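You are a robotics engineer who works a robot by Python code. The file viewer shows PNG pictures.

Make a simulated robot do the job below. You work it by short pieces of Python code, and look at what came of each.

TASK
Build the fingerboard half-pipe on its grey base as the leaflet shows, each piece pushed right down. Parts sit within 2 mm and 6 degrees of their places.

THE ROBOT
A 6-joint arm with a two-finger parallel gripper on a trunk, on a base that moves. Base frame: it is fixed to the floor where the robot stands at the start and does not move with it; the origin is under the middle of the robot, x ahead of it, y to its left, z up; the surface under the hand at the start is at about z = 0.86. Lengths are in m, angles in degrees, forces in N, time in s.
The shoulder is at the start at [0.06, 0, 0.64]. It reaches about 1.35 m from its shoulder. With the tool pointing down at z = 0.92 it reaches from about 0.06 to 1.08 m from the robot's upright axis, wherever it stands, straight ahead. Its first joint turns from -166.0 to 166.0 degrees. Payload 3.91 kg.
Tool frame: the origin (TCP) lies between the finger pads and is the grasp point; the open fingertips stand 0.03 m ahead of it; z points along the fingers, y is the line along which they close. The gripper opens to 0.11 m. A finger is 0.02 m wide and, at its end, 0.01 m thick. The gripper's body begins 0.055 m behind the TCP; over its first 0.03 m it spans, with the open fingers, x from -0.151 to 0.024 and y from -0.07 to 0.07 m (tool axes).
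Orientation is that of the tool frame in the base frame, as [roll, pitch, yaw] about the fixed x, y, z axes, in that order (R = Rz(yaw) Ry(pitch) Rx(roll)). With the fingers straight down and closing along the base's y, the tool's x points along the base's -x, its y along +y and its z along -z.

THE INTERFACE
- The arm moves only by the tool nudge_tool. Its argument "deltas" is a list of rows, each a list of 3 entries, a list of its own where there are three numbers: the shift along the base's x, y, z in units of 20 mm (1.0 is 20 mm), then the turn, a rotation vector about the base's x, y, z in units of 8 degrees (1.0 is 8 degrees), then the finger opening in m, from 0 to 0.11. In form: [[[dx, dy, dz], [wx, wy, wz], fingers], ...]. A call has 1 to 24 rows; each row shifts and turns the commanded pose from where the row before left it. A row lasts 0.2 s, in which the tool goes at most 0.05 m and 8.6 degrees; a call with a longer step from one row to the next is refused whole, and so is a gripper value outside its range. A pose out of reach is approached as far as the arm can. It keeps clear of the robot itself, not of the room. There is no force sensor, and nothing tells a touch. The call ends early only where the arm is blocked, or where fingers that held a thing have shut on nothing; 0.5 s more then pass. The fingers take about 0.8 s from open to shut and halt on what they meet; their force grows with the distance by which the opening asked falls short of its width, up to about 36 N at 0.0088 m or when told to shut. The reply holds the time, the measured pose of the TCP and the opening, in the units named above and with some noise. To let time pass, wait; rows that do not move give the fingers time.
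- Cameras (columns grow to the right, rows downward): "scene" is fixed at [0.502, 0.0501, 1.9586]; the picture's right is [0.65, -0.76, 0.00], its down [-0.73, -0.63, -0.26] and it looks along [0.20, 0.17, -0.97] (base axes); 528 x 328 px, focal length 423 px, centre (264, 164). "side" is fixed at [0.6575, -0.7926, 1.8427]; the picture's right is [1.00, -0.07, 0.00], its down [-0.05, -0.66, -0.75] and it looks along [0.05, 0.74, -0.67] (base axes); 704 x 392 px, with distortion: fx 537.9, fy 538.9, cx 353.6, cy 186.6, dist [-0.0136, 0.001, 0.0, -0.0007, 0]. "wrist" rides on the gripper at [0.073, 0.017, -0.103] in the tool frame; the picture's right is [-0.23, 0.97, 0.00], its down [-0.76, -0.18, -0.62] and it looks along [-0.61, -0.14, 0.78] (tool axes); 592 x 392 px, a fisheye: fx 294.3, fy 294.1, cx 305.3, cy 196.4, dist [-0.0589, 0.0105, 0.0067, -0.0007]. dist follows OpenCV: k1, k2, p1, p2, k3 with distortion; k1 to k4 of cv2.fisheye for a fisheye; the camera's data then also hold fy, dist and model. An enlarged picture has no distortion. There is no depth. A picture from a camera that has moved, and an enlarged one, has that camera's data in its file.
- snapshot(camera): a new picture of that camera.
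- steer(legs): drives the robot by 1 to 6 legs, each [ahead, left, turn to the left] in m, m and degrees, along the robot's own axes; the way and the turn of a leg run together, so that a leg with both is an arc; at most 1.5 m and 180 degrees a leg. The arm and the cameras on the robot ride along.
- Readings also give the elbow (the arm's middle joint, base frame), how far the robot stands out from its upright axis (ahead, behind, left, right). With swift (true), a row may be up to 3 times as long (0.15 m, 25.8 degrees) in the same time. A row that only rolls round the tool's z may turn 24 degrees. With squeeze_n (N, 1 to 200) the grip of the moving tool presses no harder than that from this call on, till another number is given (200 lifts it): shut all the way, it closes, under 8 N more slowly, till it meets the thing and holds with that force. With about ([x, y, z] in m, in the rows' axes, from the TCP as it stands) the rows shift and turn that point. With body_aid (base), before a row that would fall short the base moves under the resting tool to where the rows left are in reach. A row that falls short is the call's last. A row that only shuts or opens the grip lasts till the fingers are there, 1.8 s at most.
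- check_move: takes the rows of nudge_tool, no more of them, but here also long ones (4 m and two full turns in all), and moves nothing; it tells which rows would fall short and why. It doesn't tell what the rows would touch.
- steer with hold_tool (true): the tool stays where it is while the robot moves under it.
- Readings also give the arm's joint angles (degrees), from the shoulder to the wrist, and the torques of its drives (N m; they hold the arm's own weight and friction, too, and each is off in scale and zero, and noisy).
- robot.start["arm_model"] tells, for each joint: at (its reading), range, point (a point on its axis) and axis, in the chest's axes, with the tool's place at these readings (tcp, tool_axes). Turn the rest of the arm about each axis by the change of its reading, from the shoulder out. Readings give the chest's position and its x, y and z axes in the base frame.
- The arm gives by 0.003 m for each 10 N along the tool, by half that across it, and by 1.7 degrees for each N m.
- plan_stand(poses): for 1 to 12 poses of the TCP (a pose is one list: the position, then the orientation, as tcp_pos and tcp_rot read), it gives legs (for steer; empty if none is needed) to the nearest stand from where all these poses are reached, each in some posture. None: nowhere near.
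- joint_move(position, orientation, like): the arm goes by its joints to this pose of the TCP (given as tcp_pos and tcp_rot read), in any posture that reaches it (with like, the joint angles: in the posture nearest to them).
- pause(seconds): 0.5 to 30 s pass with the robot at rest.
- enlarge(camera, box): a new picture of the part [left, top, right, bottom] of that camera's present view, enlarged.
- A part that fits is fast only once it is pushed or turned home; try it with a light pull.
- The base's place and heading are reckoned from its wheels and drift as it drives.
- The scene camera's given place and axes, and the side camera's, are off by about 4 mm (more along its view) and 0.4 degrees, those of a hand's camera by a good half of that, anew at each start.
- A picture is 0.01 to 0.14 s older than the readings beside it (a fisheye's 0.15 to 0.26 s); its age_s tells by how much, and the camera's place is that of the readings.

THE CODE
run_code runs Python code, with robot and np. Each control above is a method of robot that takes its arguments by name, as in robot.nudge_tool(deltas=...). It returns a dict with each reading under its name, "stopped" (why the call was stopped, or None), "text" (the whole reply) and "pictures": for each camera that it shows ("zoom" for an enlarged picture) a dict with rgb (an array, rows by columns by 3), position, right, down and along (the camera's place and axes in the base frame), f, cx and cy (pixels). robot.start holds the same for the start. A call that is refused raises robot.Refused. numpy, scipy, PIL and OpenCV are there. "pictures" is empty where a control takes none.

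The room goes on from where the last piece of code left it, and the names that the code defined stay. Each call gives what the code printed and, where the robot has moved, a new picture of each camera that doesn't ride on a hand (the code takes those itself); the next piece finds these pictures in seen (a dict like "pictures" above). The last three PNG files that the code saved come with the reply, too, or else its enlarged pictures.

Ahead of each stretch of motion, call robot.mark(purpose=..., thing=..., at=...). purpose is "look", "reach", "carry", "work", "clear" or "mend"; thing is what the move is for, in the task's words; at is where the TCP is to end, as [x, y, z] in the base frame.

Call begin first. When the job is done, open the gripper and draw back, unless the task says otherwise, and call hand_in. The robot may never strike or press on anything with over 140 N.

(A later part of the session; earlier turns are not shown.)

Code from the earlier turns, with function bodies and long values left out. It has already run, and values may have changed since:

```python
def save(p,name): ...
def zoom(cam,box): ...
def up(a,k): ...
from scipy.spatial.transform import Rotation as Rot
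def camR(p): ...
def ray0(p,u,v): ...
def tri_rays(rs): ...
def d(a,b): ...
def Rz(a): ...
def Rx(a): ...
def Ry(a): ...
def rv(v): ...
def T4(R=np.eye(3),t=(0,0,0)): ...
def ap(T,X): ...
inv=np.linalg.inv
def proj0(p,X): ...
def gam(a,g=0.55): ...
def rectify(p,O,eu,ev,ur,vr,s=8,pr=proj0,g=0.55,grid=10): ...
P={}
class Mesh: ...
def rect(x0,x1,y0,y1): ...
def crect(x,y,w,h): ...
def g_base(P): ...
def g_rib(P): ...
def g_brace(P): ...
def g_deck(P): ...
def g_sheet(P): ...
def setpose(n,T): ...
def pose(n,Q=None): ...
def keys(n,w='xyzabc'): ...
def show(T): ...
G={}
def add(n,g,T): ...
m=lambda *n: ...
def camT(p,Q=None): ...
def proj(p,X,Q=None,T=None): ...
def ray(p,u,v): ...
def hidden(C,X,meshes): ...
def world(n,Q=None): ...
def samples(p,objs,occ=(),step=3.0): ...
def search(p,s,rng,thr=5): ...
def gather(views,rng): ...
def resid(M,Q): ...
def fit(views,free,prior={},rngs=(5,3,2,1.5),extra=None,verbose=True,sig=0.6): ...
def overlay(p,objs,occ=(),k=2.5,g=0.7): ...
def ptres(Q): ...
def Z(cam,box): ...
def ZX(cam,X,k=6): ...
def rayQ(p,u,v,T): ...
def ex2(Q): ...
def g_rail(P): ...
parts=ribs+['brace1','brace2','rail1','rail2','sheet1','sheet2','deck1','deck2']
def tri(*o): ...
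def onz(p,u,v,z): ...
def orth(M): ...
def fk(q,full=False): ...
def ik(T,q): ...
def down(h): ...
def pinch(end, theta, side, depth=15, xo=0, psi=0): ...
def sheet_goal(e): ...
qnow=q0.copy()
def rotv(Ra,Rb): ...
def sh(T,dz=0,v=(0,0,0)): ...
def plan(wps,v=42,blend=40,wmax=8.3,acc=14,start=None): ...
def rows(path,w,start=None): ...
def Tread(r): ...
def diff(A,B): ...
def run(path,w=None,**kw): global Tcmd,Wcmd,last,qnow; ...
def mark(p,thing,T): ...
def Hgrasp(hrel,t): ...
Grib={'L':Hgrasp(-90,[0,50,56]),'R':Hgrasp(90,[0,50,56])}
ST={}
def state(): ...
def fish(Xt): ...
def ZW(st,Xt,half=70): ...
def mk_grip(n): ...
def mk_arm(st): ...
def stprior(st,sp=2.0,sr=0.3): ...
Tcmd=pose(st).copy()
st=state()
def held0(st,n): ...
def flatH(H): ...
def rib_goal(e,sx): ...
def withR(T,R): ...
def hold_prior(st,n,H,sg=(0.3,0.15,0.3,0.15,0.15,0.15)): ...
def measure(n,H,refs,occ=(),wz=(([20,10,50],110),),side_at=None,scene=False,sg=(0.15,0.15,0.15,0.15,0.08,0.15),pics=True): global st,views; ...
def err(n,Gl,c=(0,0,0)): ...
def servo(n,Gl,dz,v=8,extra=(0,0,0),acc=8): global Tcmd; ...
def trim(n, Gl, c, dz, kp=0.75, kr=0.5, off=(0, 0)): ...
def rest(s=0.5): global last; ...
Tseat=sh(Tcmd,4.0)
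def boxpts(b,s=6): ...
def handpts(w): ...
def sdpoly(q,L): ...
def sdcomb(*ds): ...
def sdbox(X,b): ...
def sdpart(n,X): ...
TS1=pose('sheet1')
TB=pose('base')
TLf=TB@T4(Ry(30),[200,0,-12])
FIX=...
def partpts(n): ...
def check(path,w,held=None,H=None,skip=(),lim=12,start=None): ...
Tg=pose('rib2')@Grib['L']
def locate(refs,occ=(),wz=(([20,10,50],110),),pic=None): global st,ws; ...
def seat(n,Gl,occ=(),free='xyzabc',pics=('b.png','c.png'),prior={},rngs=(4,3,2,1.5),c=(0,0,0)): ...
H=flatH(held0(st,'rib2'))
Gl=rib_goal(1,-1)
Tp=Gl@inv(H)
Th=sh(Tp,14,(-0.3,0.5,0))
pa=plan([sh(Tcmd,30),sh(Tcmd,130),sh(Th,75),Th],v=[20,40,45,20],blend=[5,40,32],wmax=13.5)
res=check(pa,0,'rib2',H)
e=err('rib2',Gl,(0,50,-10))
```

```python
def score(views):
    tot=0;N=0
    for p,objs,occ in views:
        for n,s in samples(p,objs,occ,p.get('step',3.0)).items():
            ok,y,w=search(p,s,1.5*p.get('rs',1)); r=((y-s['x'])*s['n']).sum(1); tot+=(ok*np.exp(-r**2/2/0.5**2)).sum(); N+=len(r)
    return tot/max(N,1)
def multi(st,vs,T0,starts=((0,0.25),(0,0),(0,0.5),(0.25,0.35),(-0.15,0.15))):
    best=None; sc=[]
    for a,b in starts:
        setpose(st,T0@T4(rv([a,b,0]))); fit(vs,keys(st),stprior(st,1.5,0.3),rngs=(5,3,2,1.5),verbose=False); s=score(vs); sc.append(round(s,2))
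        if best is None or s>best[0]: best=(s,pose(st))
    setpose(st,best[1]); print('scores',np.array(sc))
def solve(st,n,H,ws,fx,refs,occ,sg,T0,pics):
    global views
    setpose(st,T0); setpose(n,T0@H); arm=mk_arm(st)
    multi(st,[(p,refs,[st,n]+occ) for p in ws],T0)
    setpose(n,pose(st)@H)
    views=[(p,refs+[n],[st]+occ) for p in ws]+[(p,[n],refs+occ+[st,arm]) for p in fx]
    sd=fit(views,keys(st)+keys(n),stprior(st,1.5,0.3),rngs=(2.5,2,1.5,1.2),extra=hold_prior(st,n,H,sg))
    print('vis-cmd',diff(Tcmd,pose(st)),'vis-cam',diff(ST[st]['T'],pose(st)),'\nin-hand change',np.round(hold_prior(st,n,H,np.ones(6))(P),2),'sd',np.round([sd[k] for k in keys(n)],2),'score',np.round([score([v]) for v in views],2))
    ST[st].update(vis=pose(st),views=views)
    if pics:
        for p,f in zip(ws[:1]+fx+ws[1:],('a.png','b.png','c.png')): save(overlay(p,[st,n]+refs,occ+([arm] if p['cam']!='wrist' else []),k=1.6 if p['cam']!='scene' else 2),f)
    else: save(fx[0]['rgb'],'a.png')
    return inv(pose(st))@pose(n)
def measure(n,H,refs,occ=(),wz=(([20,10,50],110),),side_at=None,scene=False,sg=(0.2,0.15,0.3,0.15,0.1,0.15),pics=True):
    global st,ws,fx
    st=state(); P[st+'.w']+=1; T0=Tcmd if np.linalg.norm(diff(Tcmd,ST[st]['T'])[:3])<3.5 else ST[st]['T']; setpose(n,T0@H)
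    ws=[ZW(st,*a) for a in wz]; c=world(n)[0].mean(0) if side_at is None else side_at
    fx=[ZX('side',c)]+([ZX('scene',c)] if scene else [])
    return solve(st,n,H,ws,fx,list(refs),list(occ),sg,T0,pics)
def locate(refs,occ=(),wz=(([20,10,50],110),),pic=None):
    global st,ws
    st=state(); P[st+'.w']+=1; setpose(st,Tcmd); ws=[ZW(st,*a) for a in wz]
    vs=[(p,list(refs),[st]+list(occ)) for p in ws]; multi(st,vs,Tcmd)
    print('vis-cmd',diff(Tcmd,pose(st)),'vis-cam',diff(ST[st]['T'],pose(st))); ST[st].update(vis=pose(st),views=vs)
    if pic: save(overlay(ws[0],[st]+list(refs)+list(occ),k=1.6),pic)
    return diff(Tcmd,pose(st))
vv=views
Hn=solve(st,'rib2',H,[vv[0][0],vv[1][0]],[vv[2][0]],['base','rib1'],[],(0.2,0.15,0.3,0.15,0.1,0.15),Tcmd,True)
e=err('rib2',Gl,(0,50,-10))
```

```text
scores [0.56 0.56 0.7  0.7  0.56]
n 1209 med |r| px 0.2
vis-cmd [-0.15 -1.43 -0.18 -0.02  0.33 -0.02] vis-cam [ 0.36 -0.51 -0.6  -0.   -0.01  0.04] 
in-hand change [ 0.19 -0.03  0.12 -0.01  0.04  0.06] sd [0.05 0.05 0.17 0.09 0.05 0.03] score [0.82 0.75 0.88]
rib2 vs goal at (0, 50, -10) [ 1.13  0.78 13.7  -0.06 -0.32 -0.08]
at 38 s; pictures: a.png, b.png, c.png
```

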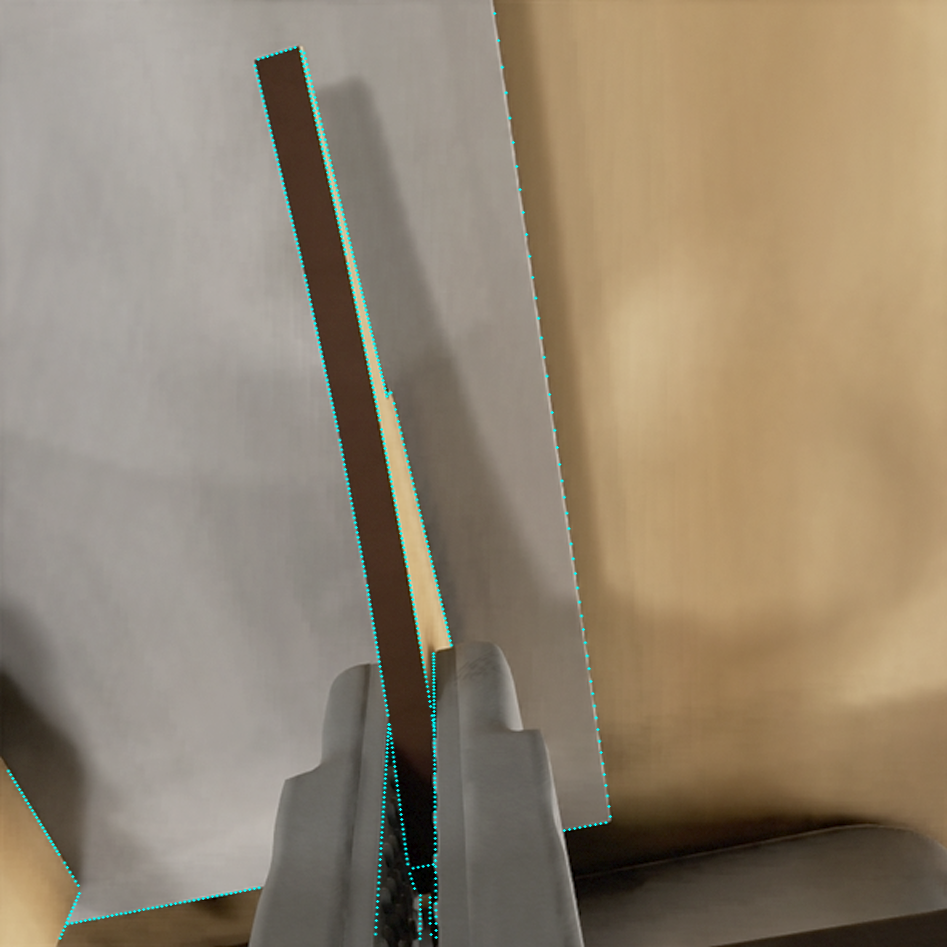

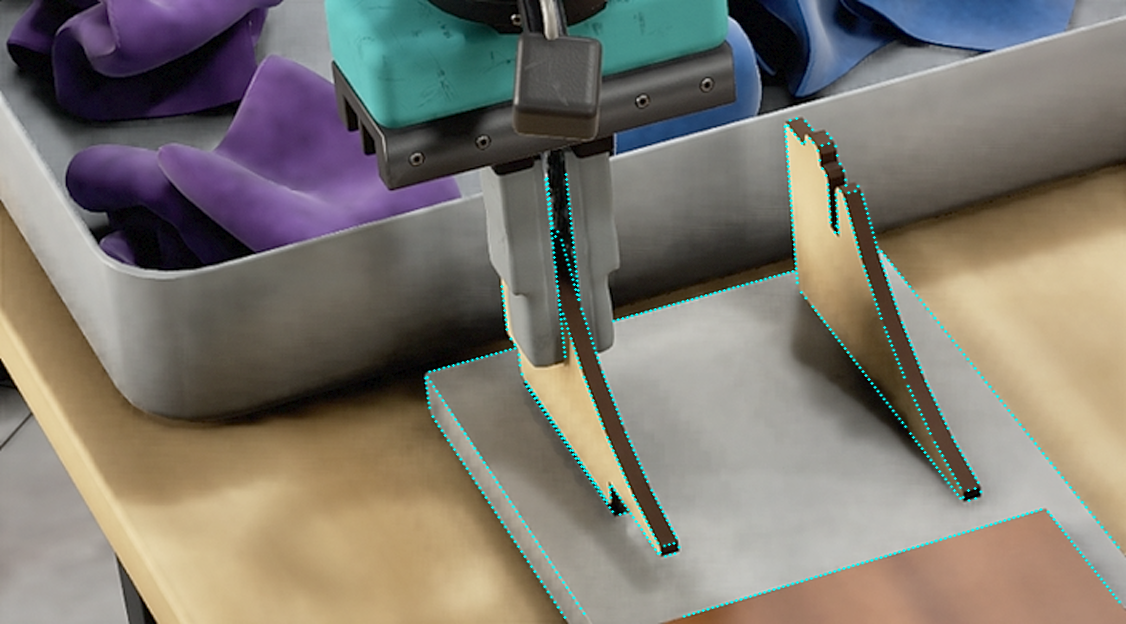

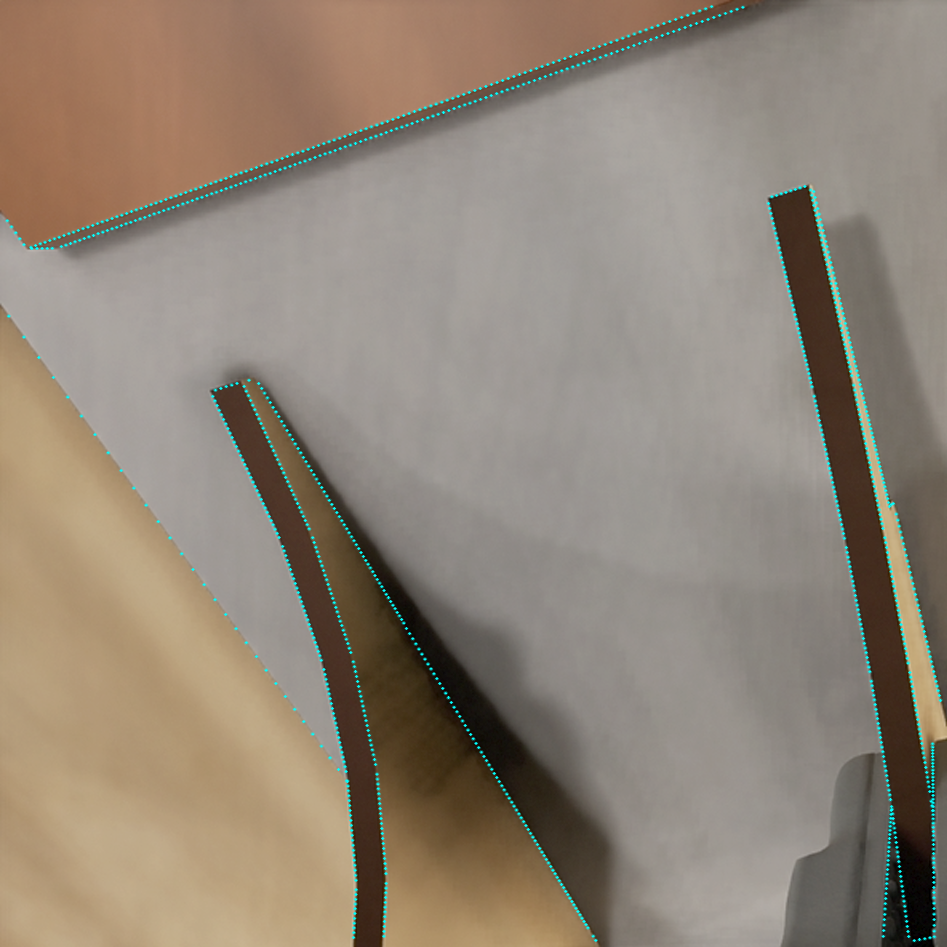

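```python
WZf=(([20,10,50],110),([40,-50,60],100))
T1=trim('rib2',Gl,(0,50,-10),11.3,kp=0.9,kr=0.3)
run([sh(T1,1.0),T1]); rest()
Hn=measure('rib2',H,['base','rib1'],wz=WZf,pics=False)
e=err('rib2',Gl,(0,50,-10))
```

```text
rows 2 t 39.2 read-cmd [-0.68  0.22  1.73 -0.03  0.31  0.05] w 0.0055 tq [0.19, -41.02, -0.4, -19.93, 0.62, 0.22, -0.05]
t 39.7 read-cmd [-0.38  0.32  1.33 -0.03  0.31  0.05] w 0.0055 tq [-0.25, -41.48, -0.46, -19.87, 0.61, 0.16, -0.01]
st15 cam-cmd [-0.84 -1.15  0.22 -0.1   0.32 -0.02]
scores [0.73 0.73 0.73 0.73 0.73]
n 1205 med |r| px 0.21
vis-cmd [-0.63 -0.94  0.25 -0.03  0.43 -0.05] vis-cam [ 0.21  0.22  0.03  0.07  0.1  -0.02] 
in-hand change [ 0.19 -0.02  0.05  0.01  0.05  0.07] sd [0.04 0.05 0.17 0.08 0.05 0.03] score [0.83 0.74 0.87]
rib2 vs goal at (0, 50, -10) [ 0.45 -0.6  11.8  -0.07 -0.3  -0.09]
at 40 s; pictures: scene, side, a.png
```

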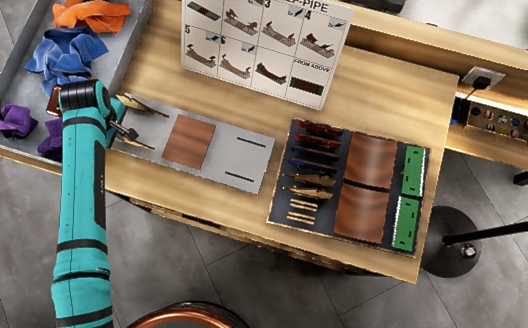

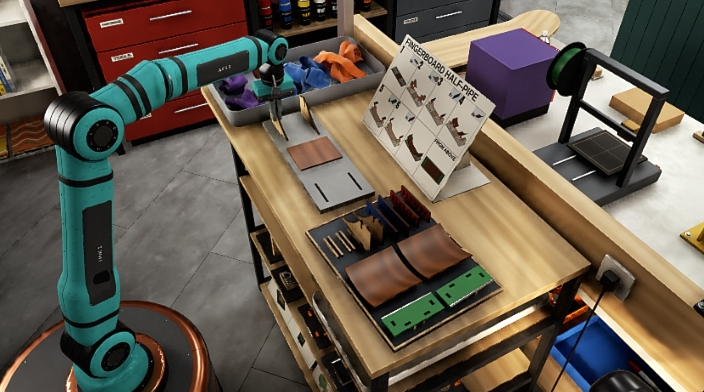

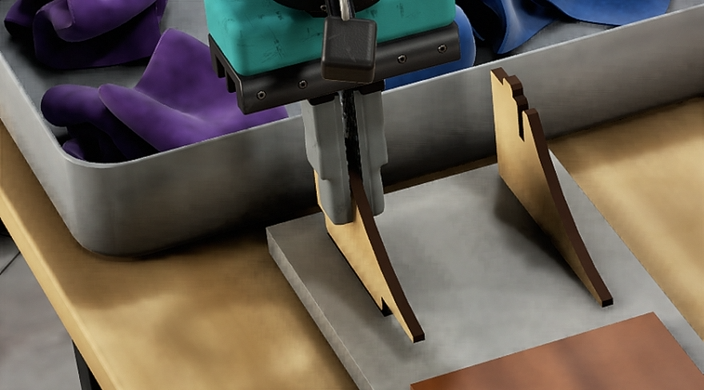

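```python
def trim(n,Gl,c,dz,kp=(1,1),kr=(0,0,0.7),off=(0,0)):
    D=inv(Gl)@pose(n); e=ap(D,c)-np.array(c)-[off[0],off[1],dz]; r=Rot.from_matrix(D[:3,:3]).as_rotvec(degrees=True)
    cw=ap(pose(n),c); dp=-Gl[:3,:3]@(e*[kp[0],kp[1],1]); R=rv(-Gl[:3,:3]@(r*kr))
    return T4(R,cw+dp-R@cw)@Tcmd
def force(t0):
    F,pts,axs=fk(qnow,True); J=np.array([np.cross(axs[i],F[:3,3]-pts[i])[2]/1000 for i in(1,3)]); dt=(np.array(last['joint torques'])-t0)[[1,3]]
    f=-(J@dt)/(J@J); print('push N',round(f,1)); return f
tq0=np.array(last['joint torques'])
T1=trim('rib2',Gl,(0,50,-10),0,kp=(1,0.4))
run([sh(T1,z) for z in(11.2,10.6,9.8,8.3,6.5)])
if force(tq0)<3.5:
    mark('work','second rib',Tp)
    run([sh(T1,z) for z in(4,1,-2,-4.5,-4.5)]); force(tq0)
else: rest()
Hn=measure('rib2',H,['base','rib1'],wz=WZf,pics=False)
e=err('rib2',Gl,(0,50,-10))
```

```text
rows 5 t 41.3 read-cmd [-1.28  0.56  1.13 -0.24 -0.22 -0.02] w 0.0055 tq [0.59, -41.61, 0.18, -19.64, 0.52, 0.03, 0.09]
push N 0.0
rows 5 t 42.5 read-cmd [ 1.32  0.06  6.13 -0.01 -0.01 -0.12] w 0.0055 tq [0.59, -34.49, -0.15, -15.44, 0.37, 0.32, -0.06]
push N 9.1
st16 cam-cmd [-0.08 -0.52  4.56  0.06  0.07 -0.1 ]
scores [0.72 0.72 0.72 0.72 0.13]
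n 1011 med |r| px 0.231
vis-cmd [-0.53 -1.48  4.48  0.05 -0.03 -0.04] vis-cam [-0.45 -0.96 -0.08 -0.01 -0.11  0.06] 
in-hand change [ 0.21 -0.03  0.21  0.01  0.04  0.02] sd [0.09 0.06 0.23 0.1  0.09 0.05] score [0.77 0.7  0.82]
rib2 vs goal at (0, 50, -10) [-0.4   0.32 -0.42  0.03  0.16  0.03]
at 42 s; pictures: scene, side, a.png
```

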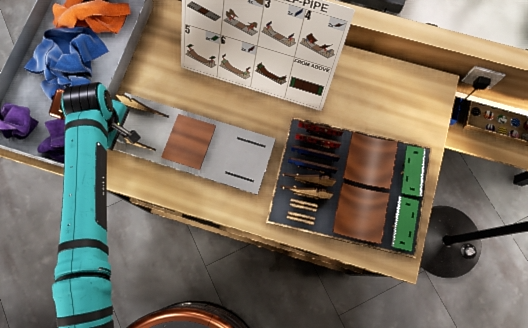

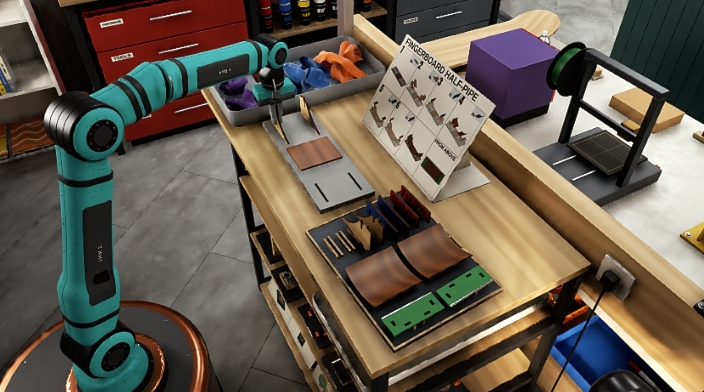

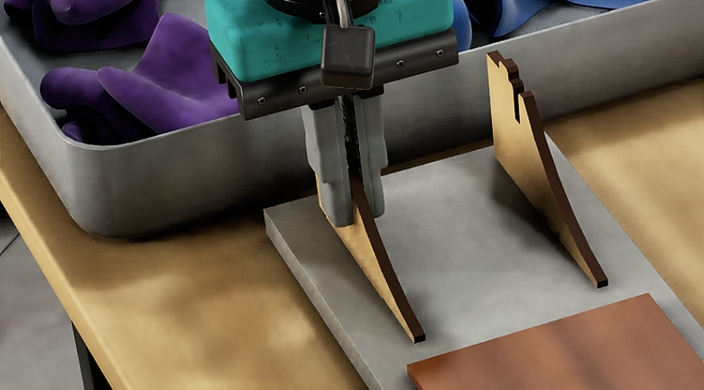

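```python
def ok(res,lim=3,ign=('racks','tray')):
    v=[min(v.values()) for k,v in res.items() if not(k[0]=='held' and k[1] in ign)]
    assert not v or min(v)>lim
setpose('rib2',Gl)
mark('clear','second rib',sh(T1,60))
run([sh(T1,-1.5),sh(T1,0)],20)
Tg=pose('rib3')@Grib['R']; Tg=sh(Tg,0,(0.6,0.4,0))
pa=plan([sh(Tcmd,20),sh(Tcmd,100),sh(Tg,100),sh(Tg,58)],v=[25,40,48,30],blend=[5,40,38])
ok(check(pa,20))
mark('reach','third rib',Tg)
run(pa,20)
tray=[n for n in parts if n not in('rib1','rib2')]
e=locate(tray,wz=(([0,0,60],110),))
assert np.abs(e[:3]).max()<3
pa=plan([Tg],v=22,acc=10); run(pa+[Tg,Tg],[20]*len(pa)+[20,0])
tray.remove('rib3')
locate(tray,['rib3'],pic='a.png')
H=flatH(held0(st,'rib3'))
seat('rib2',rib_goal(1,-1),[st]);
```

```text
rows 2 t 43.2 read-cmd [ 0.12  0.36  1.53 -0.05  0.09 -0.12] w 0.0205 tq [0.44, -41.2, -0.42, -20.0, 0.48, 0.34, 0.0]
17 rows; joints [ -51.    6.    0.   80.   -0.   78. -110.] [ -8.  13.   0.  89.   0.  87. -62.]
   ('fingers', 'rib2') {0: 5.6, 1: 5.6, 2: 9.3}
rows 17 t 47.3 read-cmd [ 0.47 -0.13  2.11  0.08  0.27  0.32] w 0.0205 tq [-0.81, -37.1, -0.55, -19.69, 0.46, 0.47, 0.03]
st17 cam-cmd [-0.18 -0.19  1.88  0.09  0.17  0.32]
scores [0.77 0.77 0.77 0.12 0.77]
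vis-cmd [ 0.82 -1.67  0.74  0.01  0.19  0.32] vis-cam [ 1.   -1.49 -1.14 -0.08  0.02  0.  ]
rows 7 t 49.2 read-cmd [ 0.87 -0.83  2.11  0.04  0.36  0.32] w 0.0055 tq [0.42, -35.94, -0.34, -19.44, 0.55, 0.34, -0.01]
st18 cam-cmd [-0.95 -0.59  0.44  0.03  0.26  0.33]
scores [0.75 0.37 0.75 0.75 0.75]
vis-cmd [ 0.2  -1.77  0.27  0.01  0.16  0.3 ] vis-cam [ 1.15 -1.17 -0.17 -0.02 -0.1  -0.03]
part in tool [ 48.5    0.19  56.21 179.92   0.14 -89.7 ]
n 443 med |r| px 0.203
rib2 vs goal at (0, 0, 0) [-0.33  0.29  0.09 -0.02 -0.   -0.  ]
at 49 s; pictures: scene, side, a.png, b.png, c.png
```

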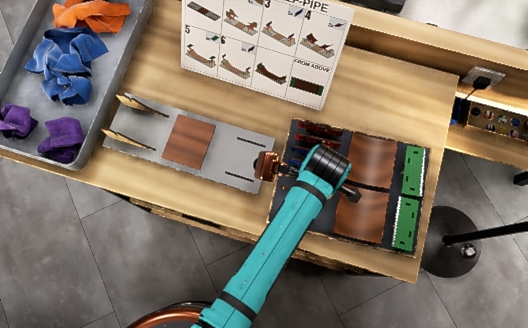

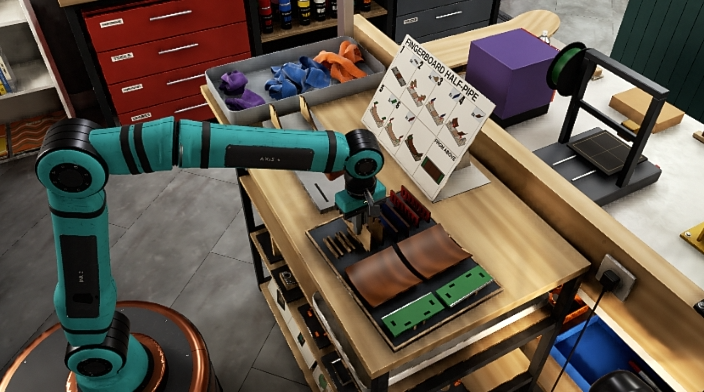

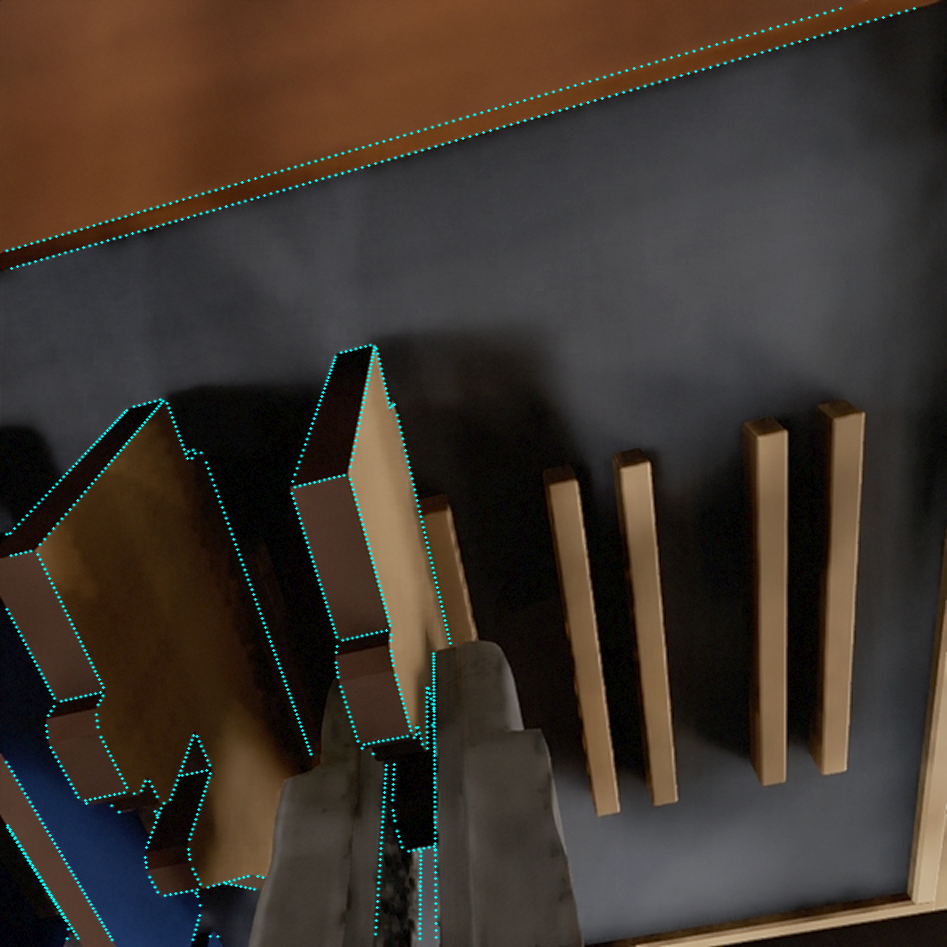

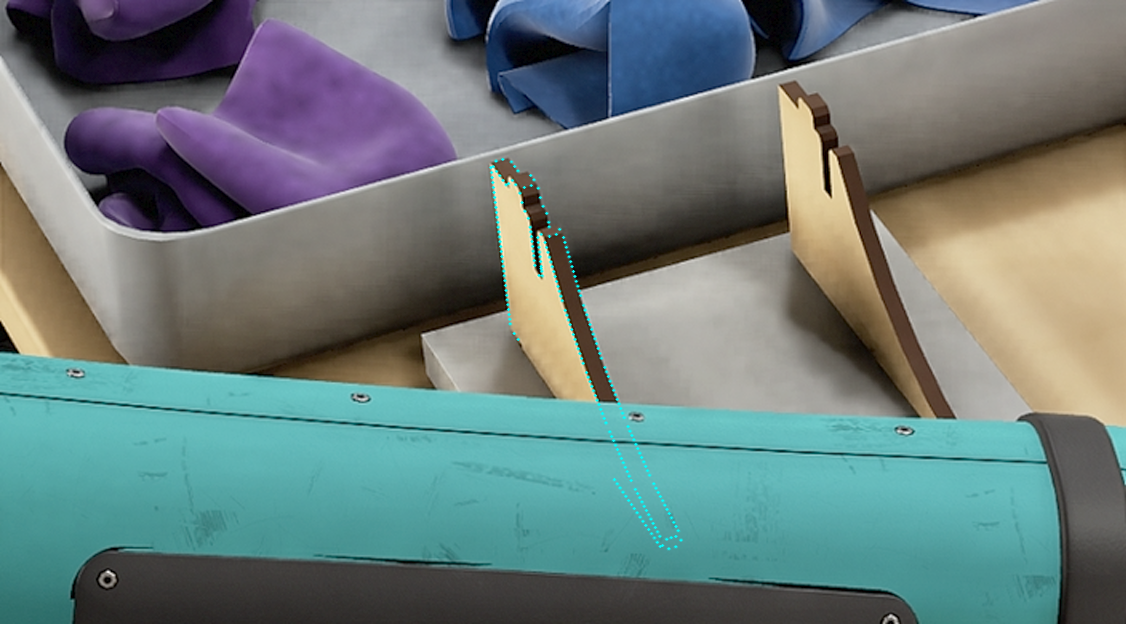

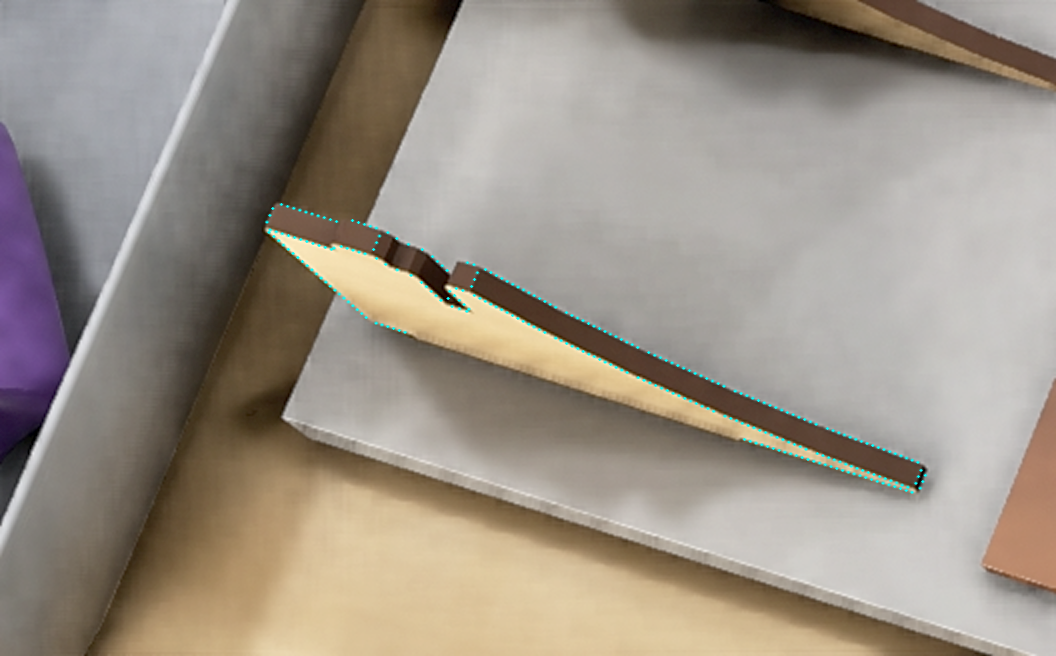

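```python
def yawed(T,a): T=T.copy(); T[:3,:3]=Rz(a)@T[:3,:3]; return T
Gl=rib_goal(-1,-1); Tp=Gl@inv(H); Th=yawed(sh(Tp,12.5,(0.2,1.5,0)),-0.15)
pa=plan([sh(Tcmd,25),sh(Tcmd,75),sh(Th,55),Th],v=[18,30,40,15],blend=[5,30,30],acc=11)
ok(check(pa,0,'rib3',H),2)
mark('carry','third rib',Tp)
run(pa,0); rest()
WZ3=(([20,10,50],110),([10,-55,60],100))
Hn=measure('rib3',H,['base'],wz=WZ3)
e=err('rib3',Gl,(0,50,-10))
```

```text
14 rows; joints [ -24.    5.    0.   88.    0.   77. -110.] [ -8.   9.   0.  98.   0.  84. -89.]
   ('held', 'table') {0: 9.3}
   ('held', 'tray') {0: 2.5}
   ('held', 'racks') {0: -4.1, 1: 4.2}
   ('held', 'base') {12: 7.9, 13: 2.7}
rows 14 t 52.5 read-cmd [-0.18  0.55  1.64 -0.13 -0.16  0.02] w 0.0055 tq [0.09, -33.29, -0.06, -19.76, 0.7, 0.34, -0.21]
t 53.0 read-cmd [-0.18  0.45  1.84 -0.17 -0.07  0.02] w 0.0055 tq [-0.09, -32.8, -0.23, -19.71, 0.57, 0.35, -0.07]
st19 cam-cmd [-1.59 -1.07  1.73  0.01 -0.06  0.1 ]
scores [0.62 0.23 0.61 0.88 0.88]
n 755 med |r| px 0.103
vis-cmd [26.08 10.1   0.96  1.21 -2.39 -0.19] vis-cam [27.67 11.17 -0.78  1.2  -2.32 -0.29] 
in-hand change [-0.08 -0.08  0.41 -0.   -0.04  0.15] sd [0.09 0.07 0.28 0.07 0.27 0.05] score [0.48 0.64 0.06]
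rib3 vs goal at (0, 50, -10) [31.93  0.67 13.13  0.23 -2.67 -0.49]
at 53 s; pictures: scene, side, a.png, b.png, c.png
```

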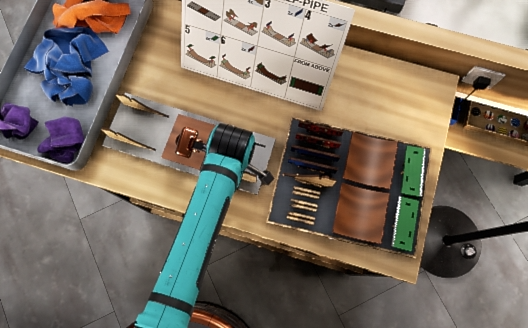

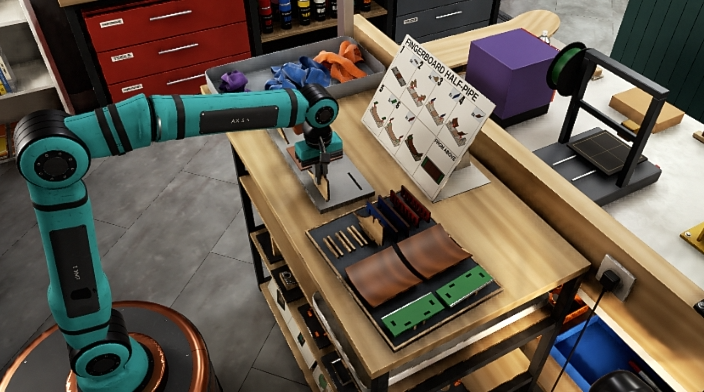

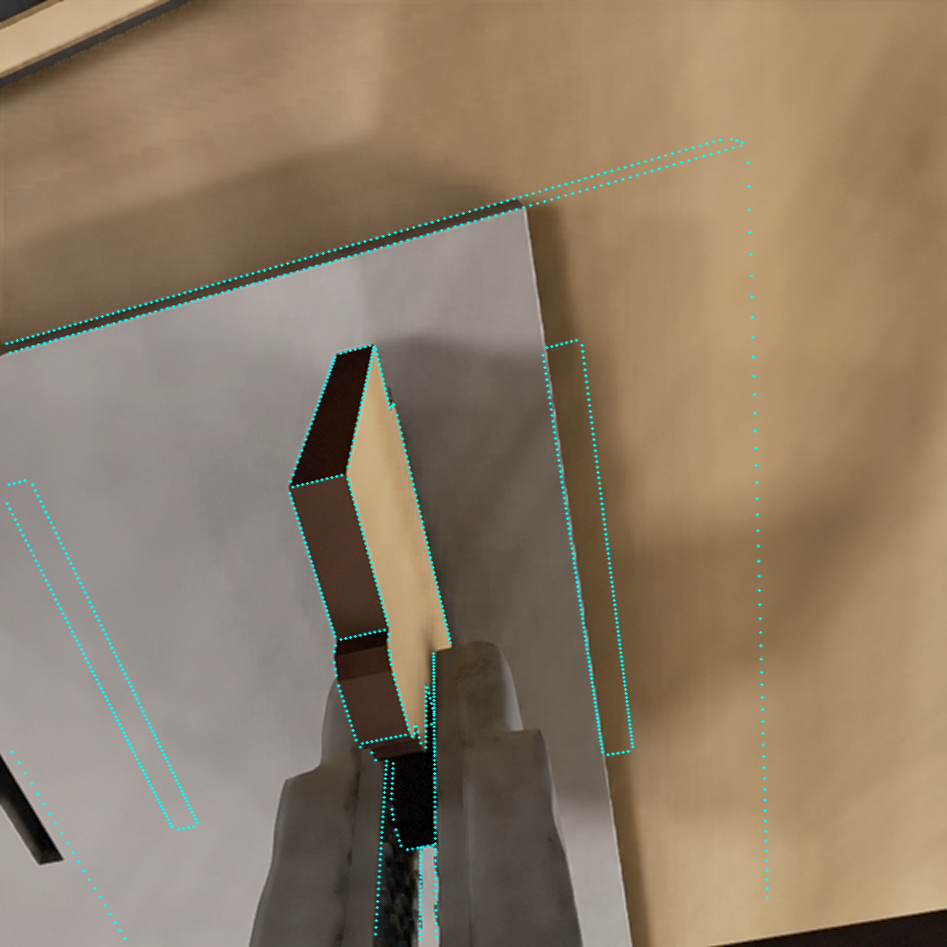

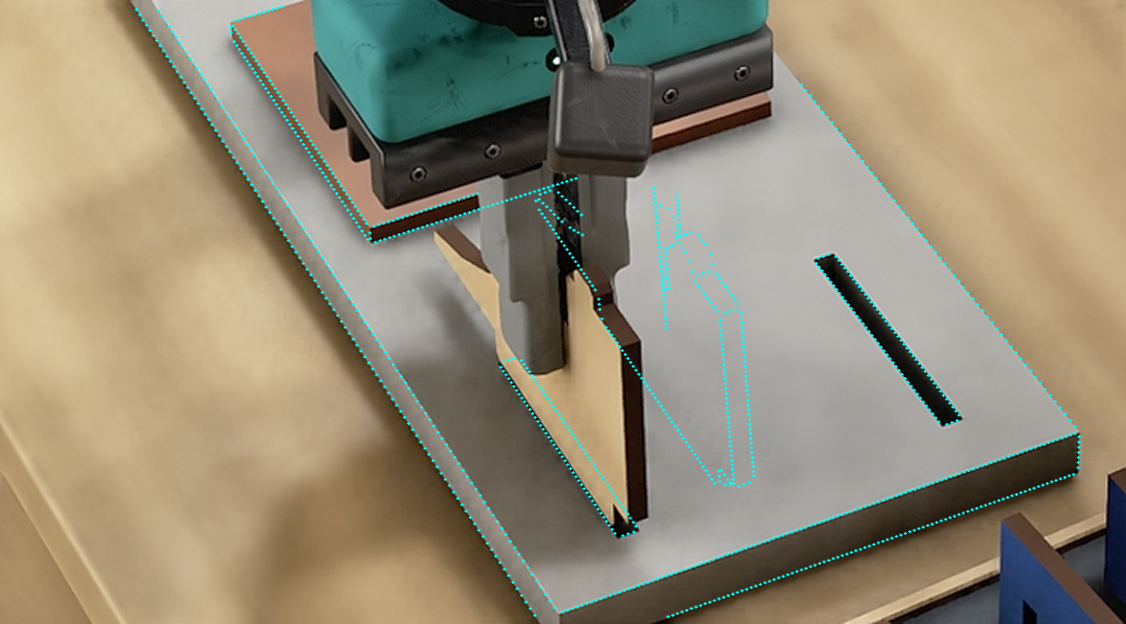

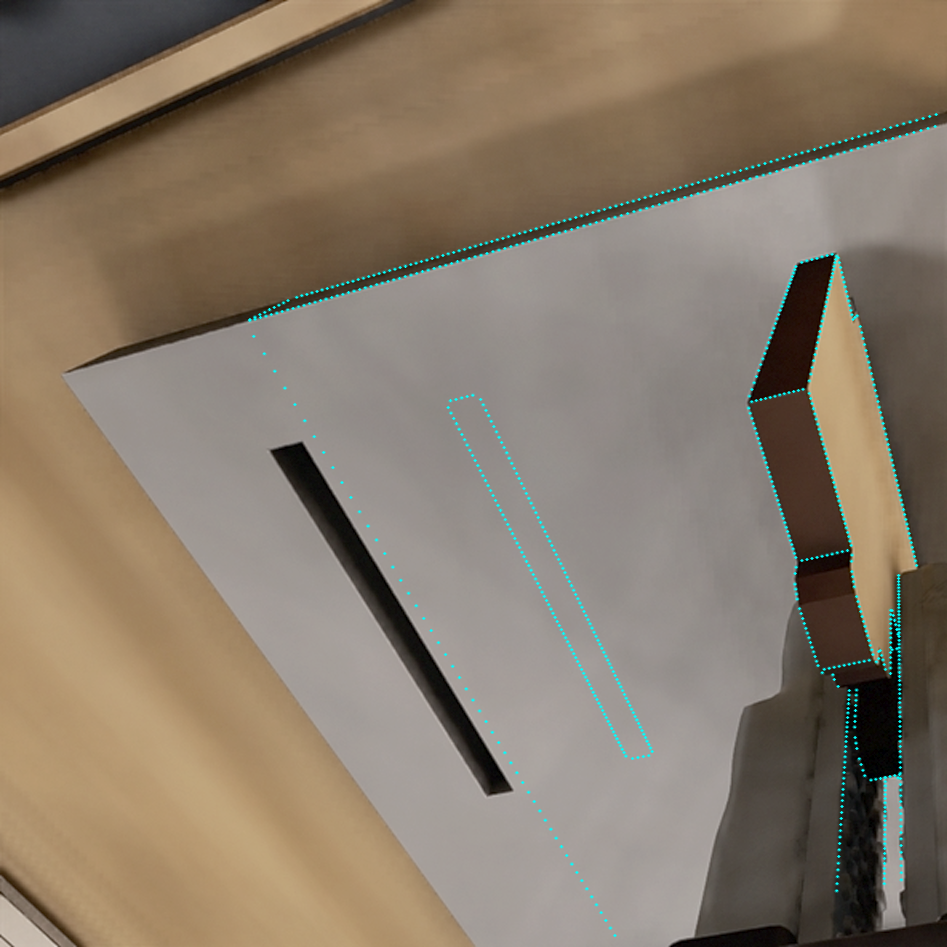

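```python
_fit=fit
def fit(views,free,prior={},**kw):
    pr={}
    for k,(v,s) in prior.items():
        if k in P and k[-2:] in('.a','.b','.c'): v=P[k]+(v-P[k]+180)%360-180
        pr[k]=(v,s)
    return _fit(views,free,pr,**kw)
SG=(0.2,0.15,0.3,0.15,0.1,0.15)
Hn=solve(st,'rib3',H,ws,fx,['base'],[],SG,Tcmd,True)
e=err('rib3',Gl,(0,50,-10))
```

```text
scores [0.88 0.88 0.88 0.88 0.88]
n 1166 med |r| px 0.107
vis-cmd [-1.05 -1.22  0.46  0.03 -0.02  0.04] vis-cam [ 0.54 -0.15 -1.28  0.02  0.05 -0.06] 
in-hand change [-0.07 -0.08  0.39 -0.01 -0.03  0.16] sd [0.02 0.05 0.08 0.04 0.03 0.03] score [0.91 0.9  0.91]
rib3 vs goal at (0, 50, -10) [-0.56  0.71 12.57  0.05 -0.02 -0.27]
at 53 s; pictures: a.png, b.png, c.png
```

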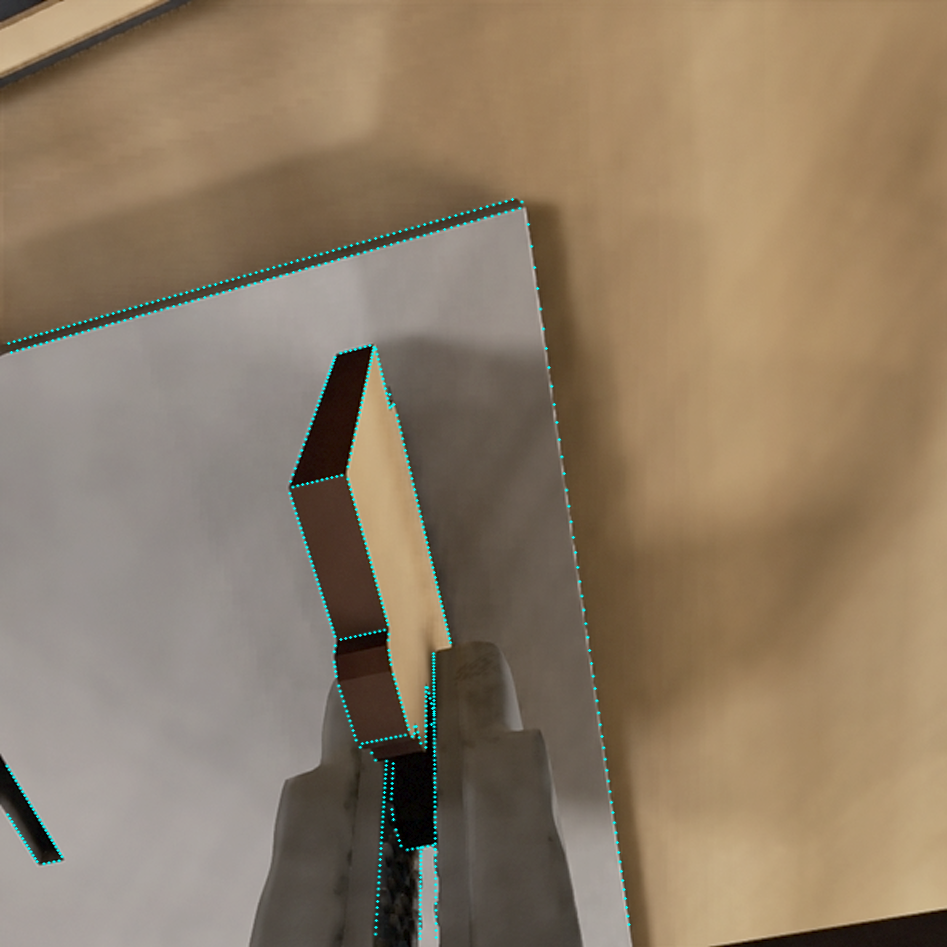

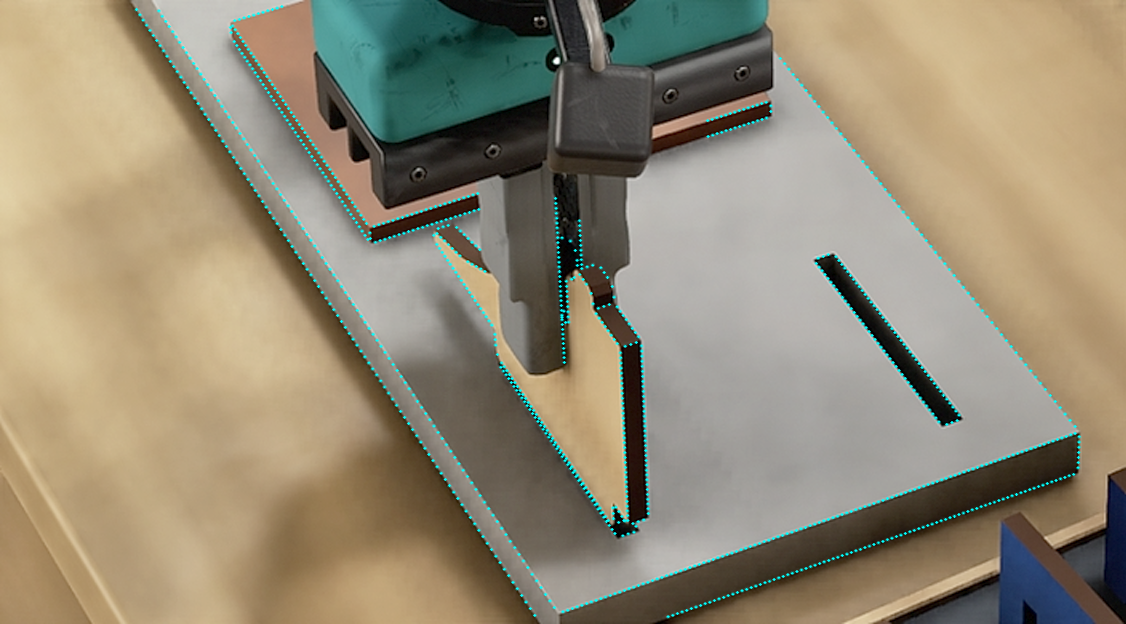

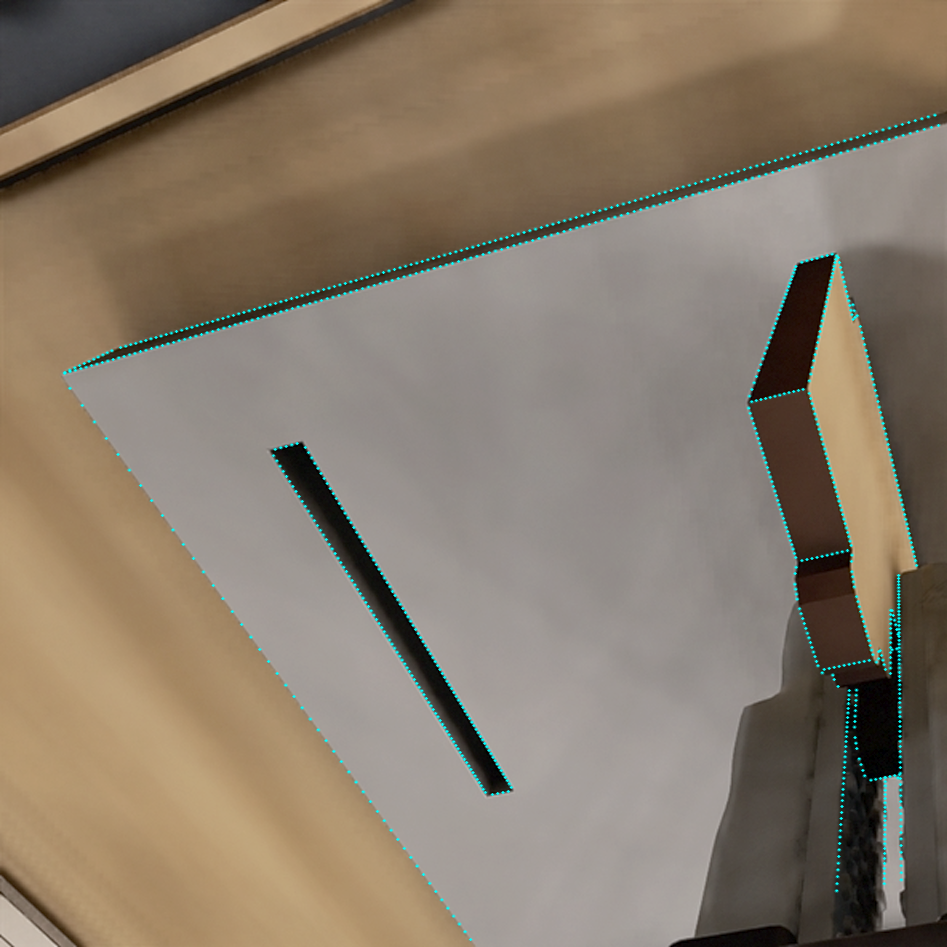

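```python
tq0=np.array(last['joint torques'])
T1=trim('rib3',Gl,(0,50,-10),0,kp=(0.9,0.7))
run([sh(T1,z) for z in(11.7,10.9,10,8.4,6.5)])
if force(tq0)<3.5:
    mark('work','third rib',Tp)
    run([sh(T1,z) for z in(4,1,-2,-4.5,-4.5)]); force(tq0)
else: rest()
Hn=measure('rib3',H,['base'],wz=WZ3,pics=False)
e=err('rib3',Gl,(0,50,-10))
```

```text
rows 5 t 54.4 read-cmd [-0.64  0.11  1.71 -0.2   0.02 -0.17] w 0.0055 tq [-0.51, -32.13, -0.67, -20.01, 0.62, -0.02, 0.01]
push N 0.4
rows 5 t 55.5 read-cmd [-0.74 -0.49  5.61 -0.07 -0.03 -0.17] w 0.0055 tq [1.79, -27.49, -0.94, -16.09, 0.28, 0.07, -0.04]
push N 7.6
st20 cam-cmd [-1.   -0.87  5.06  0.03  0.02 -0.08]
scores [0.93 0.93 0.93 0.93 0.93]
n 1091 med |r| px 0.115
vis-cmd [-1.11 -1.12  4.72  0.11 -0.07 -0.13] vis-cam [-0.1  -0.25 -0.33  0.08 -0.08 -0.05] 
in-hand change [-0.07 -0.08  0.41 -0.05 -0.03  0.09] sd [0.03 0.08 0.1  0.05 0.04 0.04] score [0.91 0.9  0.88]
rib3 vs goal at (0, 50, -10) [-0.02  0.4  -0.26  0.1  -0.05 -0.17]
at 56 s; pictures: scene, side, a.png
```

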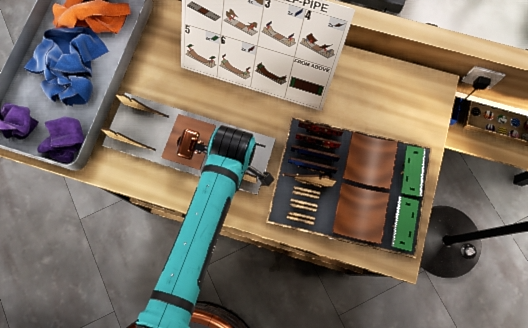

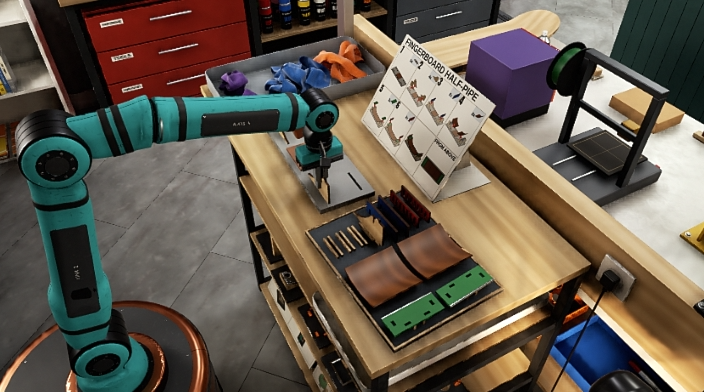

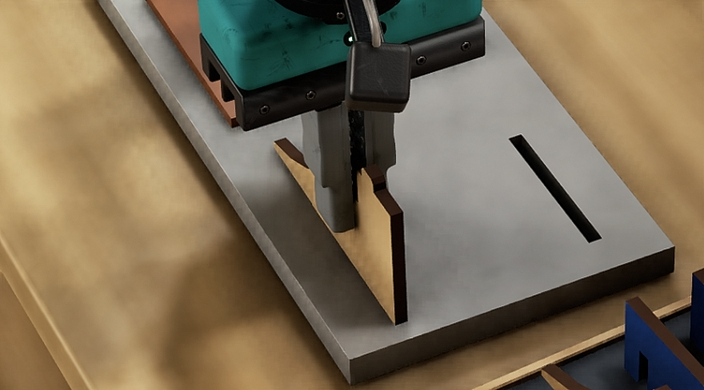

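```python
mark('clear','third rib',sh(T1,60))
run([sh(T1,-1.5),sh(T1,0)],20)
Tg=pose('rib4')@Grib['R']; Tg=sh(Tg,0,(0.3,1.3,0))
pa=plan([sh(Tcmd,20),sh(Tcmd,90),sh(Tg,90),sh(Tg,56)],v=[25,35,45,25],blend=[5,33,33],acc=13)
ok(check(pa,20))
mark('reach','fourth rib',Tg)
run(pa,20)
assert np.abs(diff(Tcmd,Tread(last))[:2]).max()<3.5
pa=plan([Tg],v=22,acc=10); run(pa+[Tg,Tg],[20]*len(pa)+[20,0])
tray.remove('rib4')
locate(tray,['rib4'],wz=(([20,10,50],110),([10,-55,60],100)))
H=flatH(held0(st,'rib4'))
assert 0.004<last['width']<0.007 and abs(H[0,3]-50)<2.5 and abs(H[2,3]-56)<1.5
seat('rib3',rib_goal(-1,-1),[st,mk_arm(st)],pics=());
Gl=rib_goal(-1,1); Tp=Gl@inv(H); Th=yawed(sh(Tp,12.7,(1.0,1.2,0)),0.1)
pa=plan([sh(Tcmd,25),sh(Tcmd,80),sh(Th,55),Th],v=[18,30,40,15],blend=[5,30,30],acc=11)
ok(check(pa,0,'rib4',H),2)
mark('carry','fourth rib',Tp)
run(pa,0); rest()
WZ4=(([20,10,50],110),([20,65,50],100))
Hn=measure('rib4',H,['base','rib3'],wz=WZ4)
e=err('rib4',Gl,(0,50,-10))
```

```text
rows 2 t 56.4 read-cmd [-0.44 -0.79  1.51 -0.2   0.02 -0.17] w 0.0203 tq [0.46, -32.77, -0.72, -19.61, 0.55, 0.37, -0.04]
11 rows; joints [ -24.    5.    0.   83.    0.   76. -109.] [ -9.  12.   0.  98.   0.  86. -89.]
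   ('fingers', 'rib3') {0: 5.6, 1: 5.6, 2: 5.7}
rows 11 t 59.0 read-cmd [ 0.22  0.34  1.89  0.09  0.05 -0.09] w 0.0203 tq [-0.05, -39.48, -0.45, -19.73, 0.5, 0.33, 0.03]
rows 7 t 60.8 read-cmd [-0.18 -0.76  1.79  0.09  0.05 -0.19] w 0.0056 tq [0.54, -39.06, -0.03, -19.34, 0.47, 0.33, 0.0]
st21 cam-cmd [-1.46  0.43  0.16  0.09  0.17 -0.14]
scores [0.74 0.74 0.74 0.74 0.74]
vis-cmd [-0.29 -1.32  0.57 -0.02  0.13 -0.15] vis-cam [ 1.17 -1.75  0.41 -0.11 -0.04 -0.01]
part in tool [ 50.02  -0.25  56.53 179.96   0.12 -90.15]
n 296 med |r| px 0.212
rib3 vs goal at (0, 0, 0) [-0.14  0.3  -0.3  -0.08  0.02 -0.19]
14 rows; joints [ -24.   12.    0.   81.    0.   78. -109.] [ -9.  15.   0.  90.   0.  86. -89.]
   ('held', 'table') {0: 9.1}
   ('held', 'tray') {0: 2.4}
   ('held', 'racks') {0: -4.2, 1: 4.4}
   ('held', 'base') {12: 8.3, 13: 2.9}
rows 14 t 64.1 read-cmd [-1.03 -0.86  2.54  0.09 -0.07 -0.03] w 0.0056 tq [0.41, -43.46, -0.24, -19.65, 0.55, 0.28, -0.01]
t 64.6 read-cmd [-0.83 -0.96  2.64  0.09 -0.07 -0.03] w 0.0056 tq [0.46, -42.82, -0.4, -20.14, 0.53, 0.31, -0.14]
st22 cam-cmd [ 0.36 -0.21  1.    0.03 -0.12 -0.13]
scores [0.8 0.8 0.8 0.8 0.8]
n 1241 med |r| px 0.171
vis-cmd [-0.49 -1.14  0.4  -0.08 -0.1   0.01] vis-cam [-0.86 -0.93 -0.6  -0.1   0.01  0.14] 
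in-hand change [-0.07 -0.04  0.13 -0.03 -0.05 -0.01] sd [0.03 0.06 0.08 0.04 0.03 0.04] score [0.85 0.76 0.85]
rib4 vs goal at (0, 50, -10) [ 0.58 -0.16 12.97 -0.06 -0.04  0.12]
at 65 s; pictures: scene, side, a.png, b.png, c.png
```

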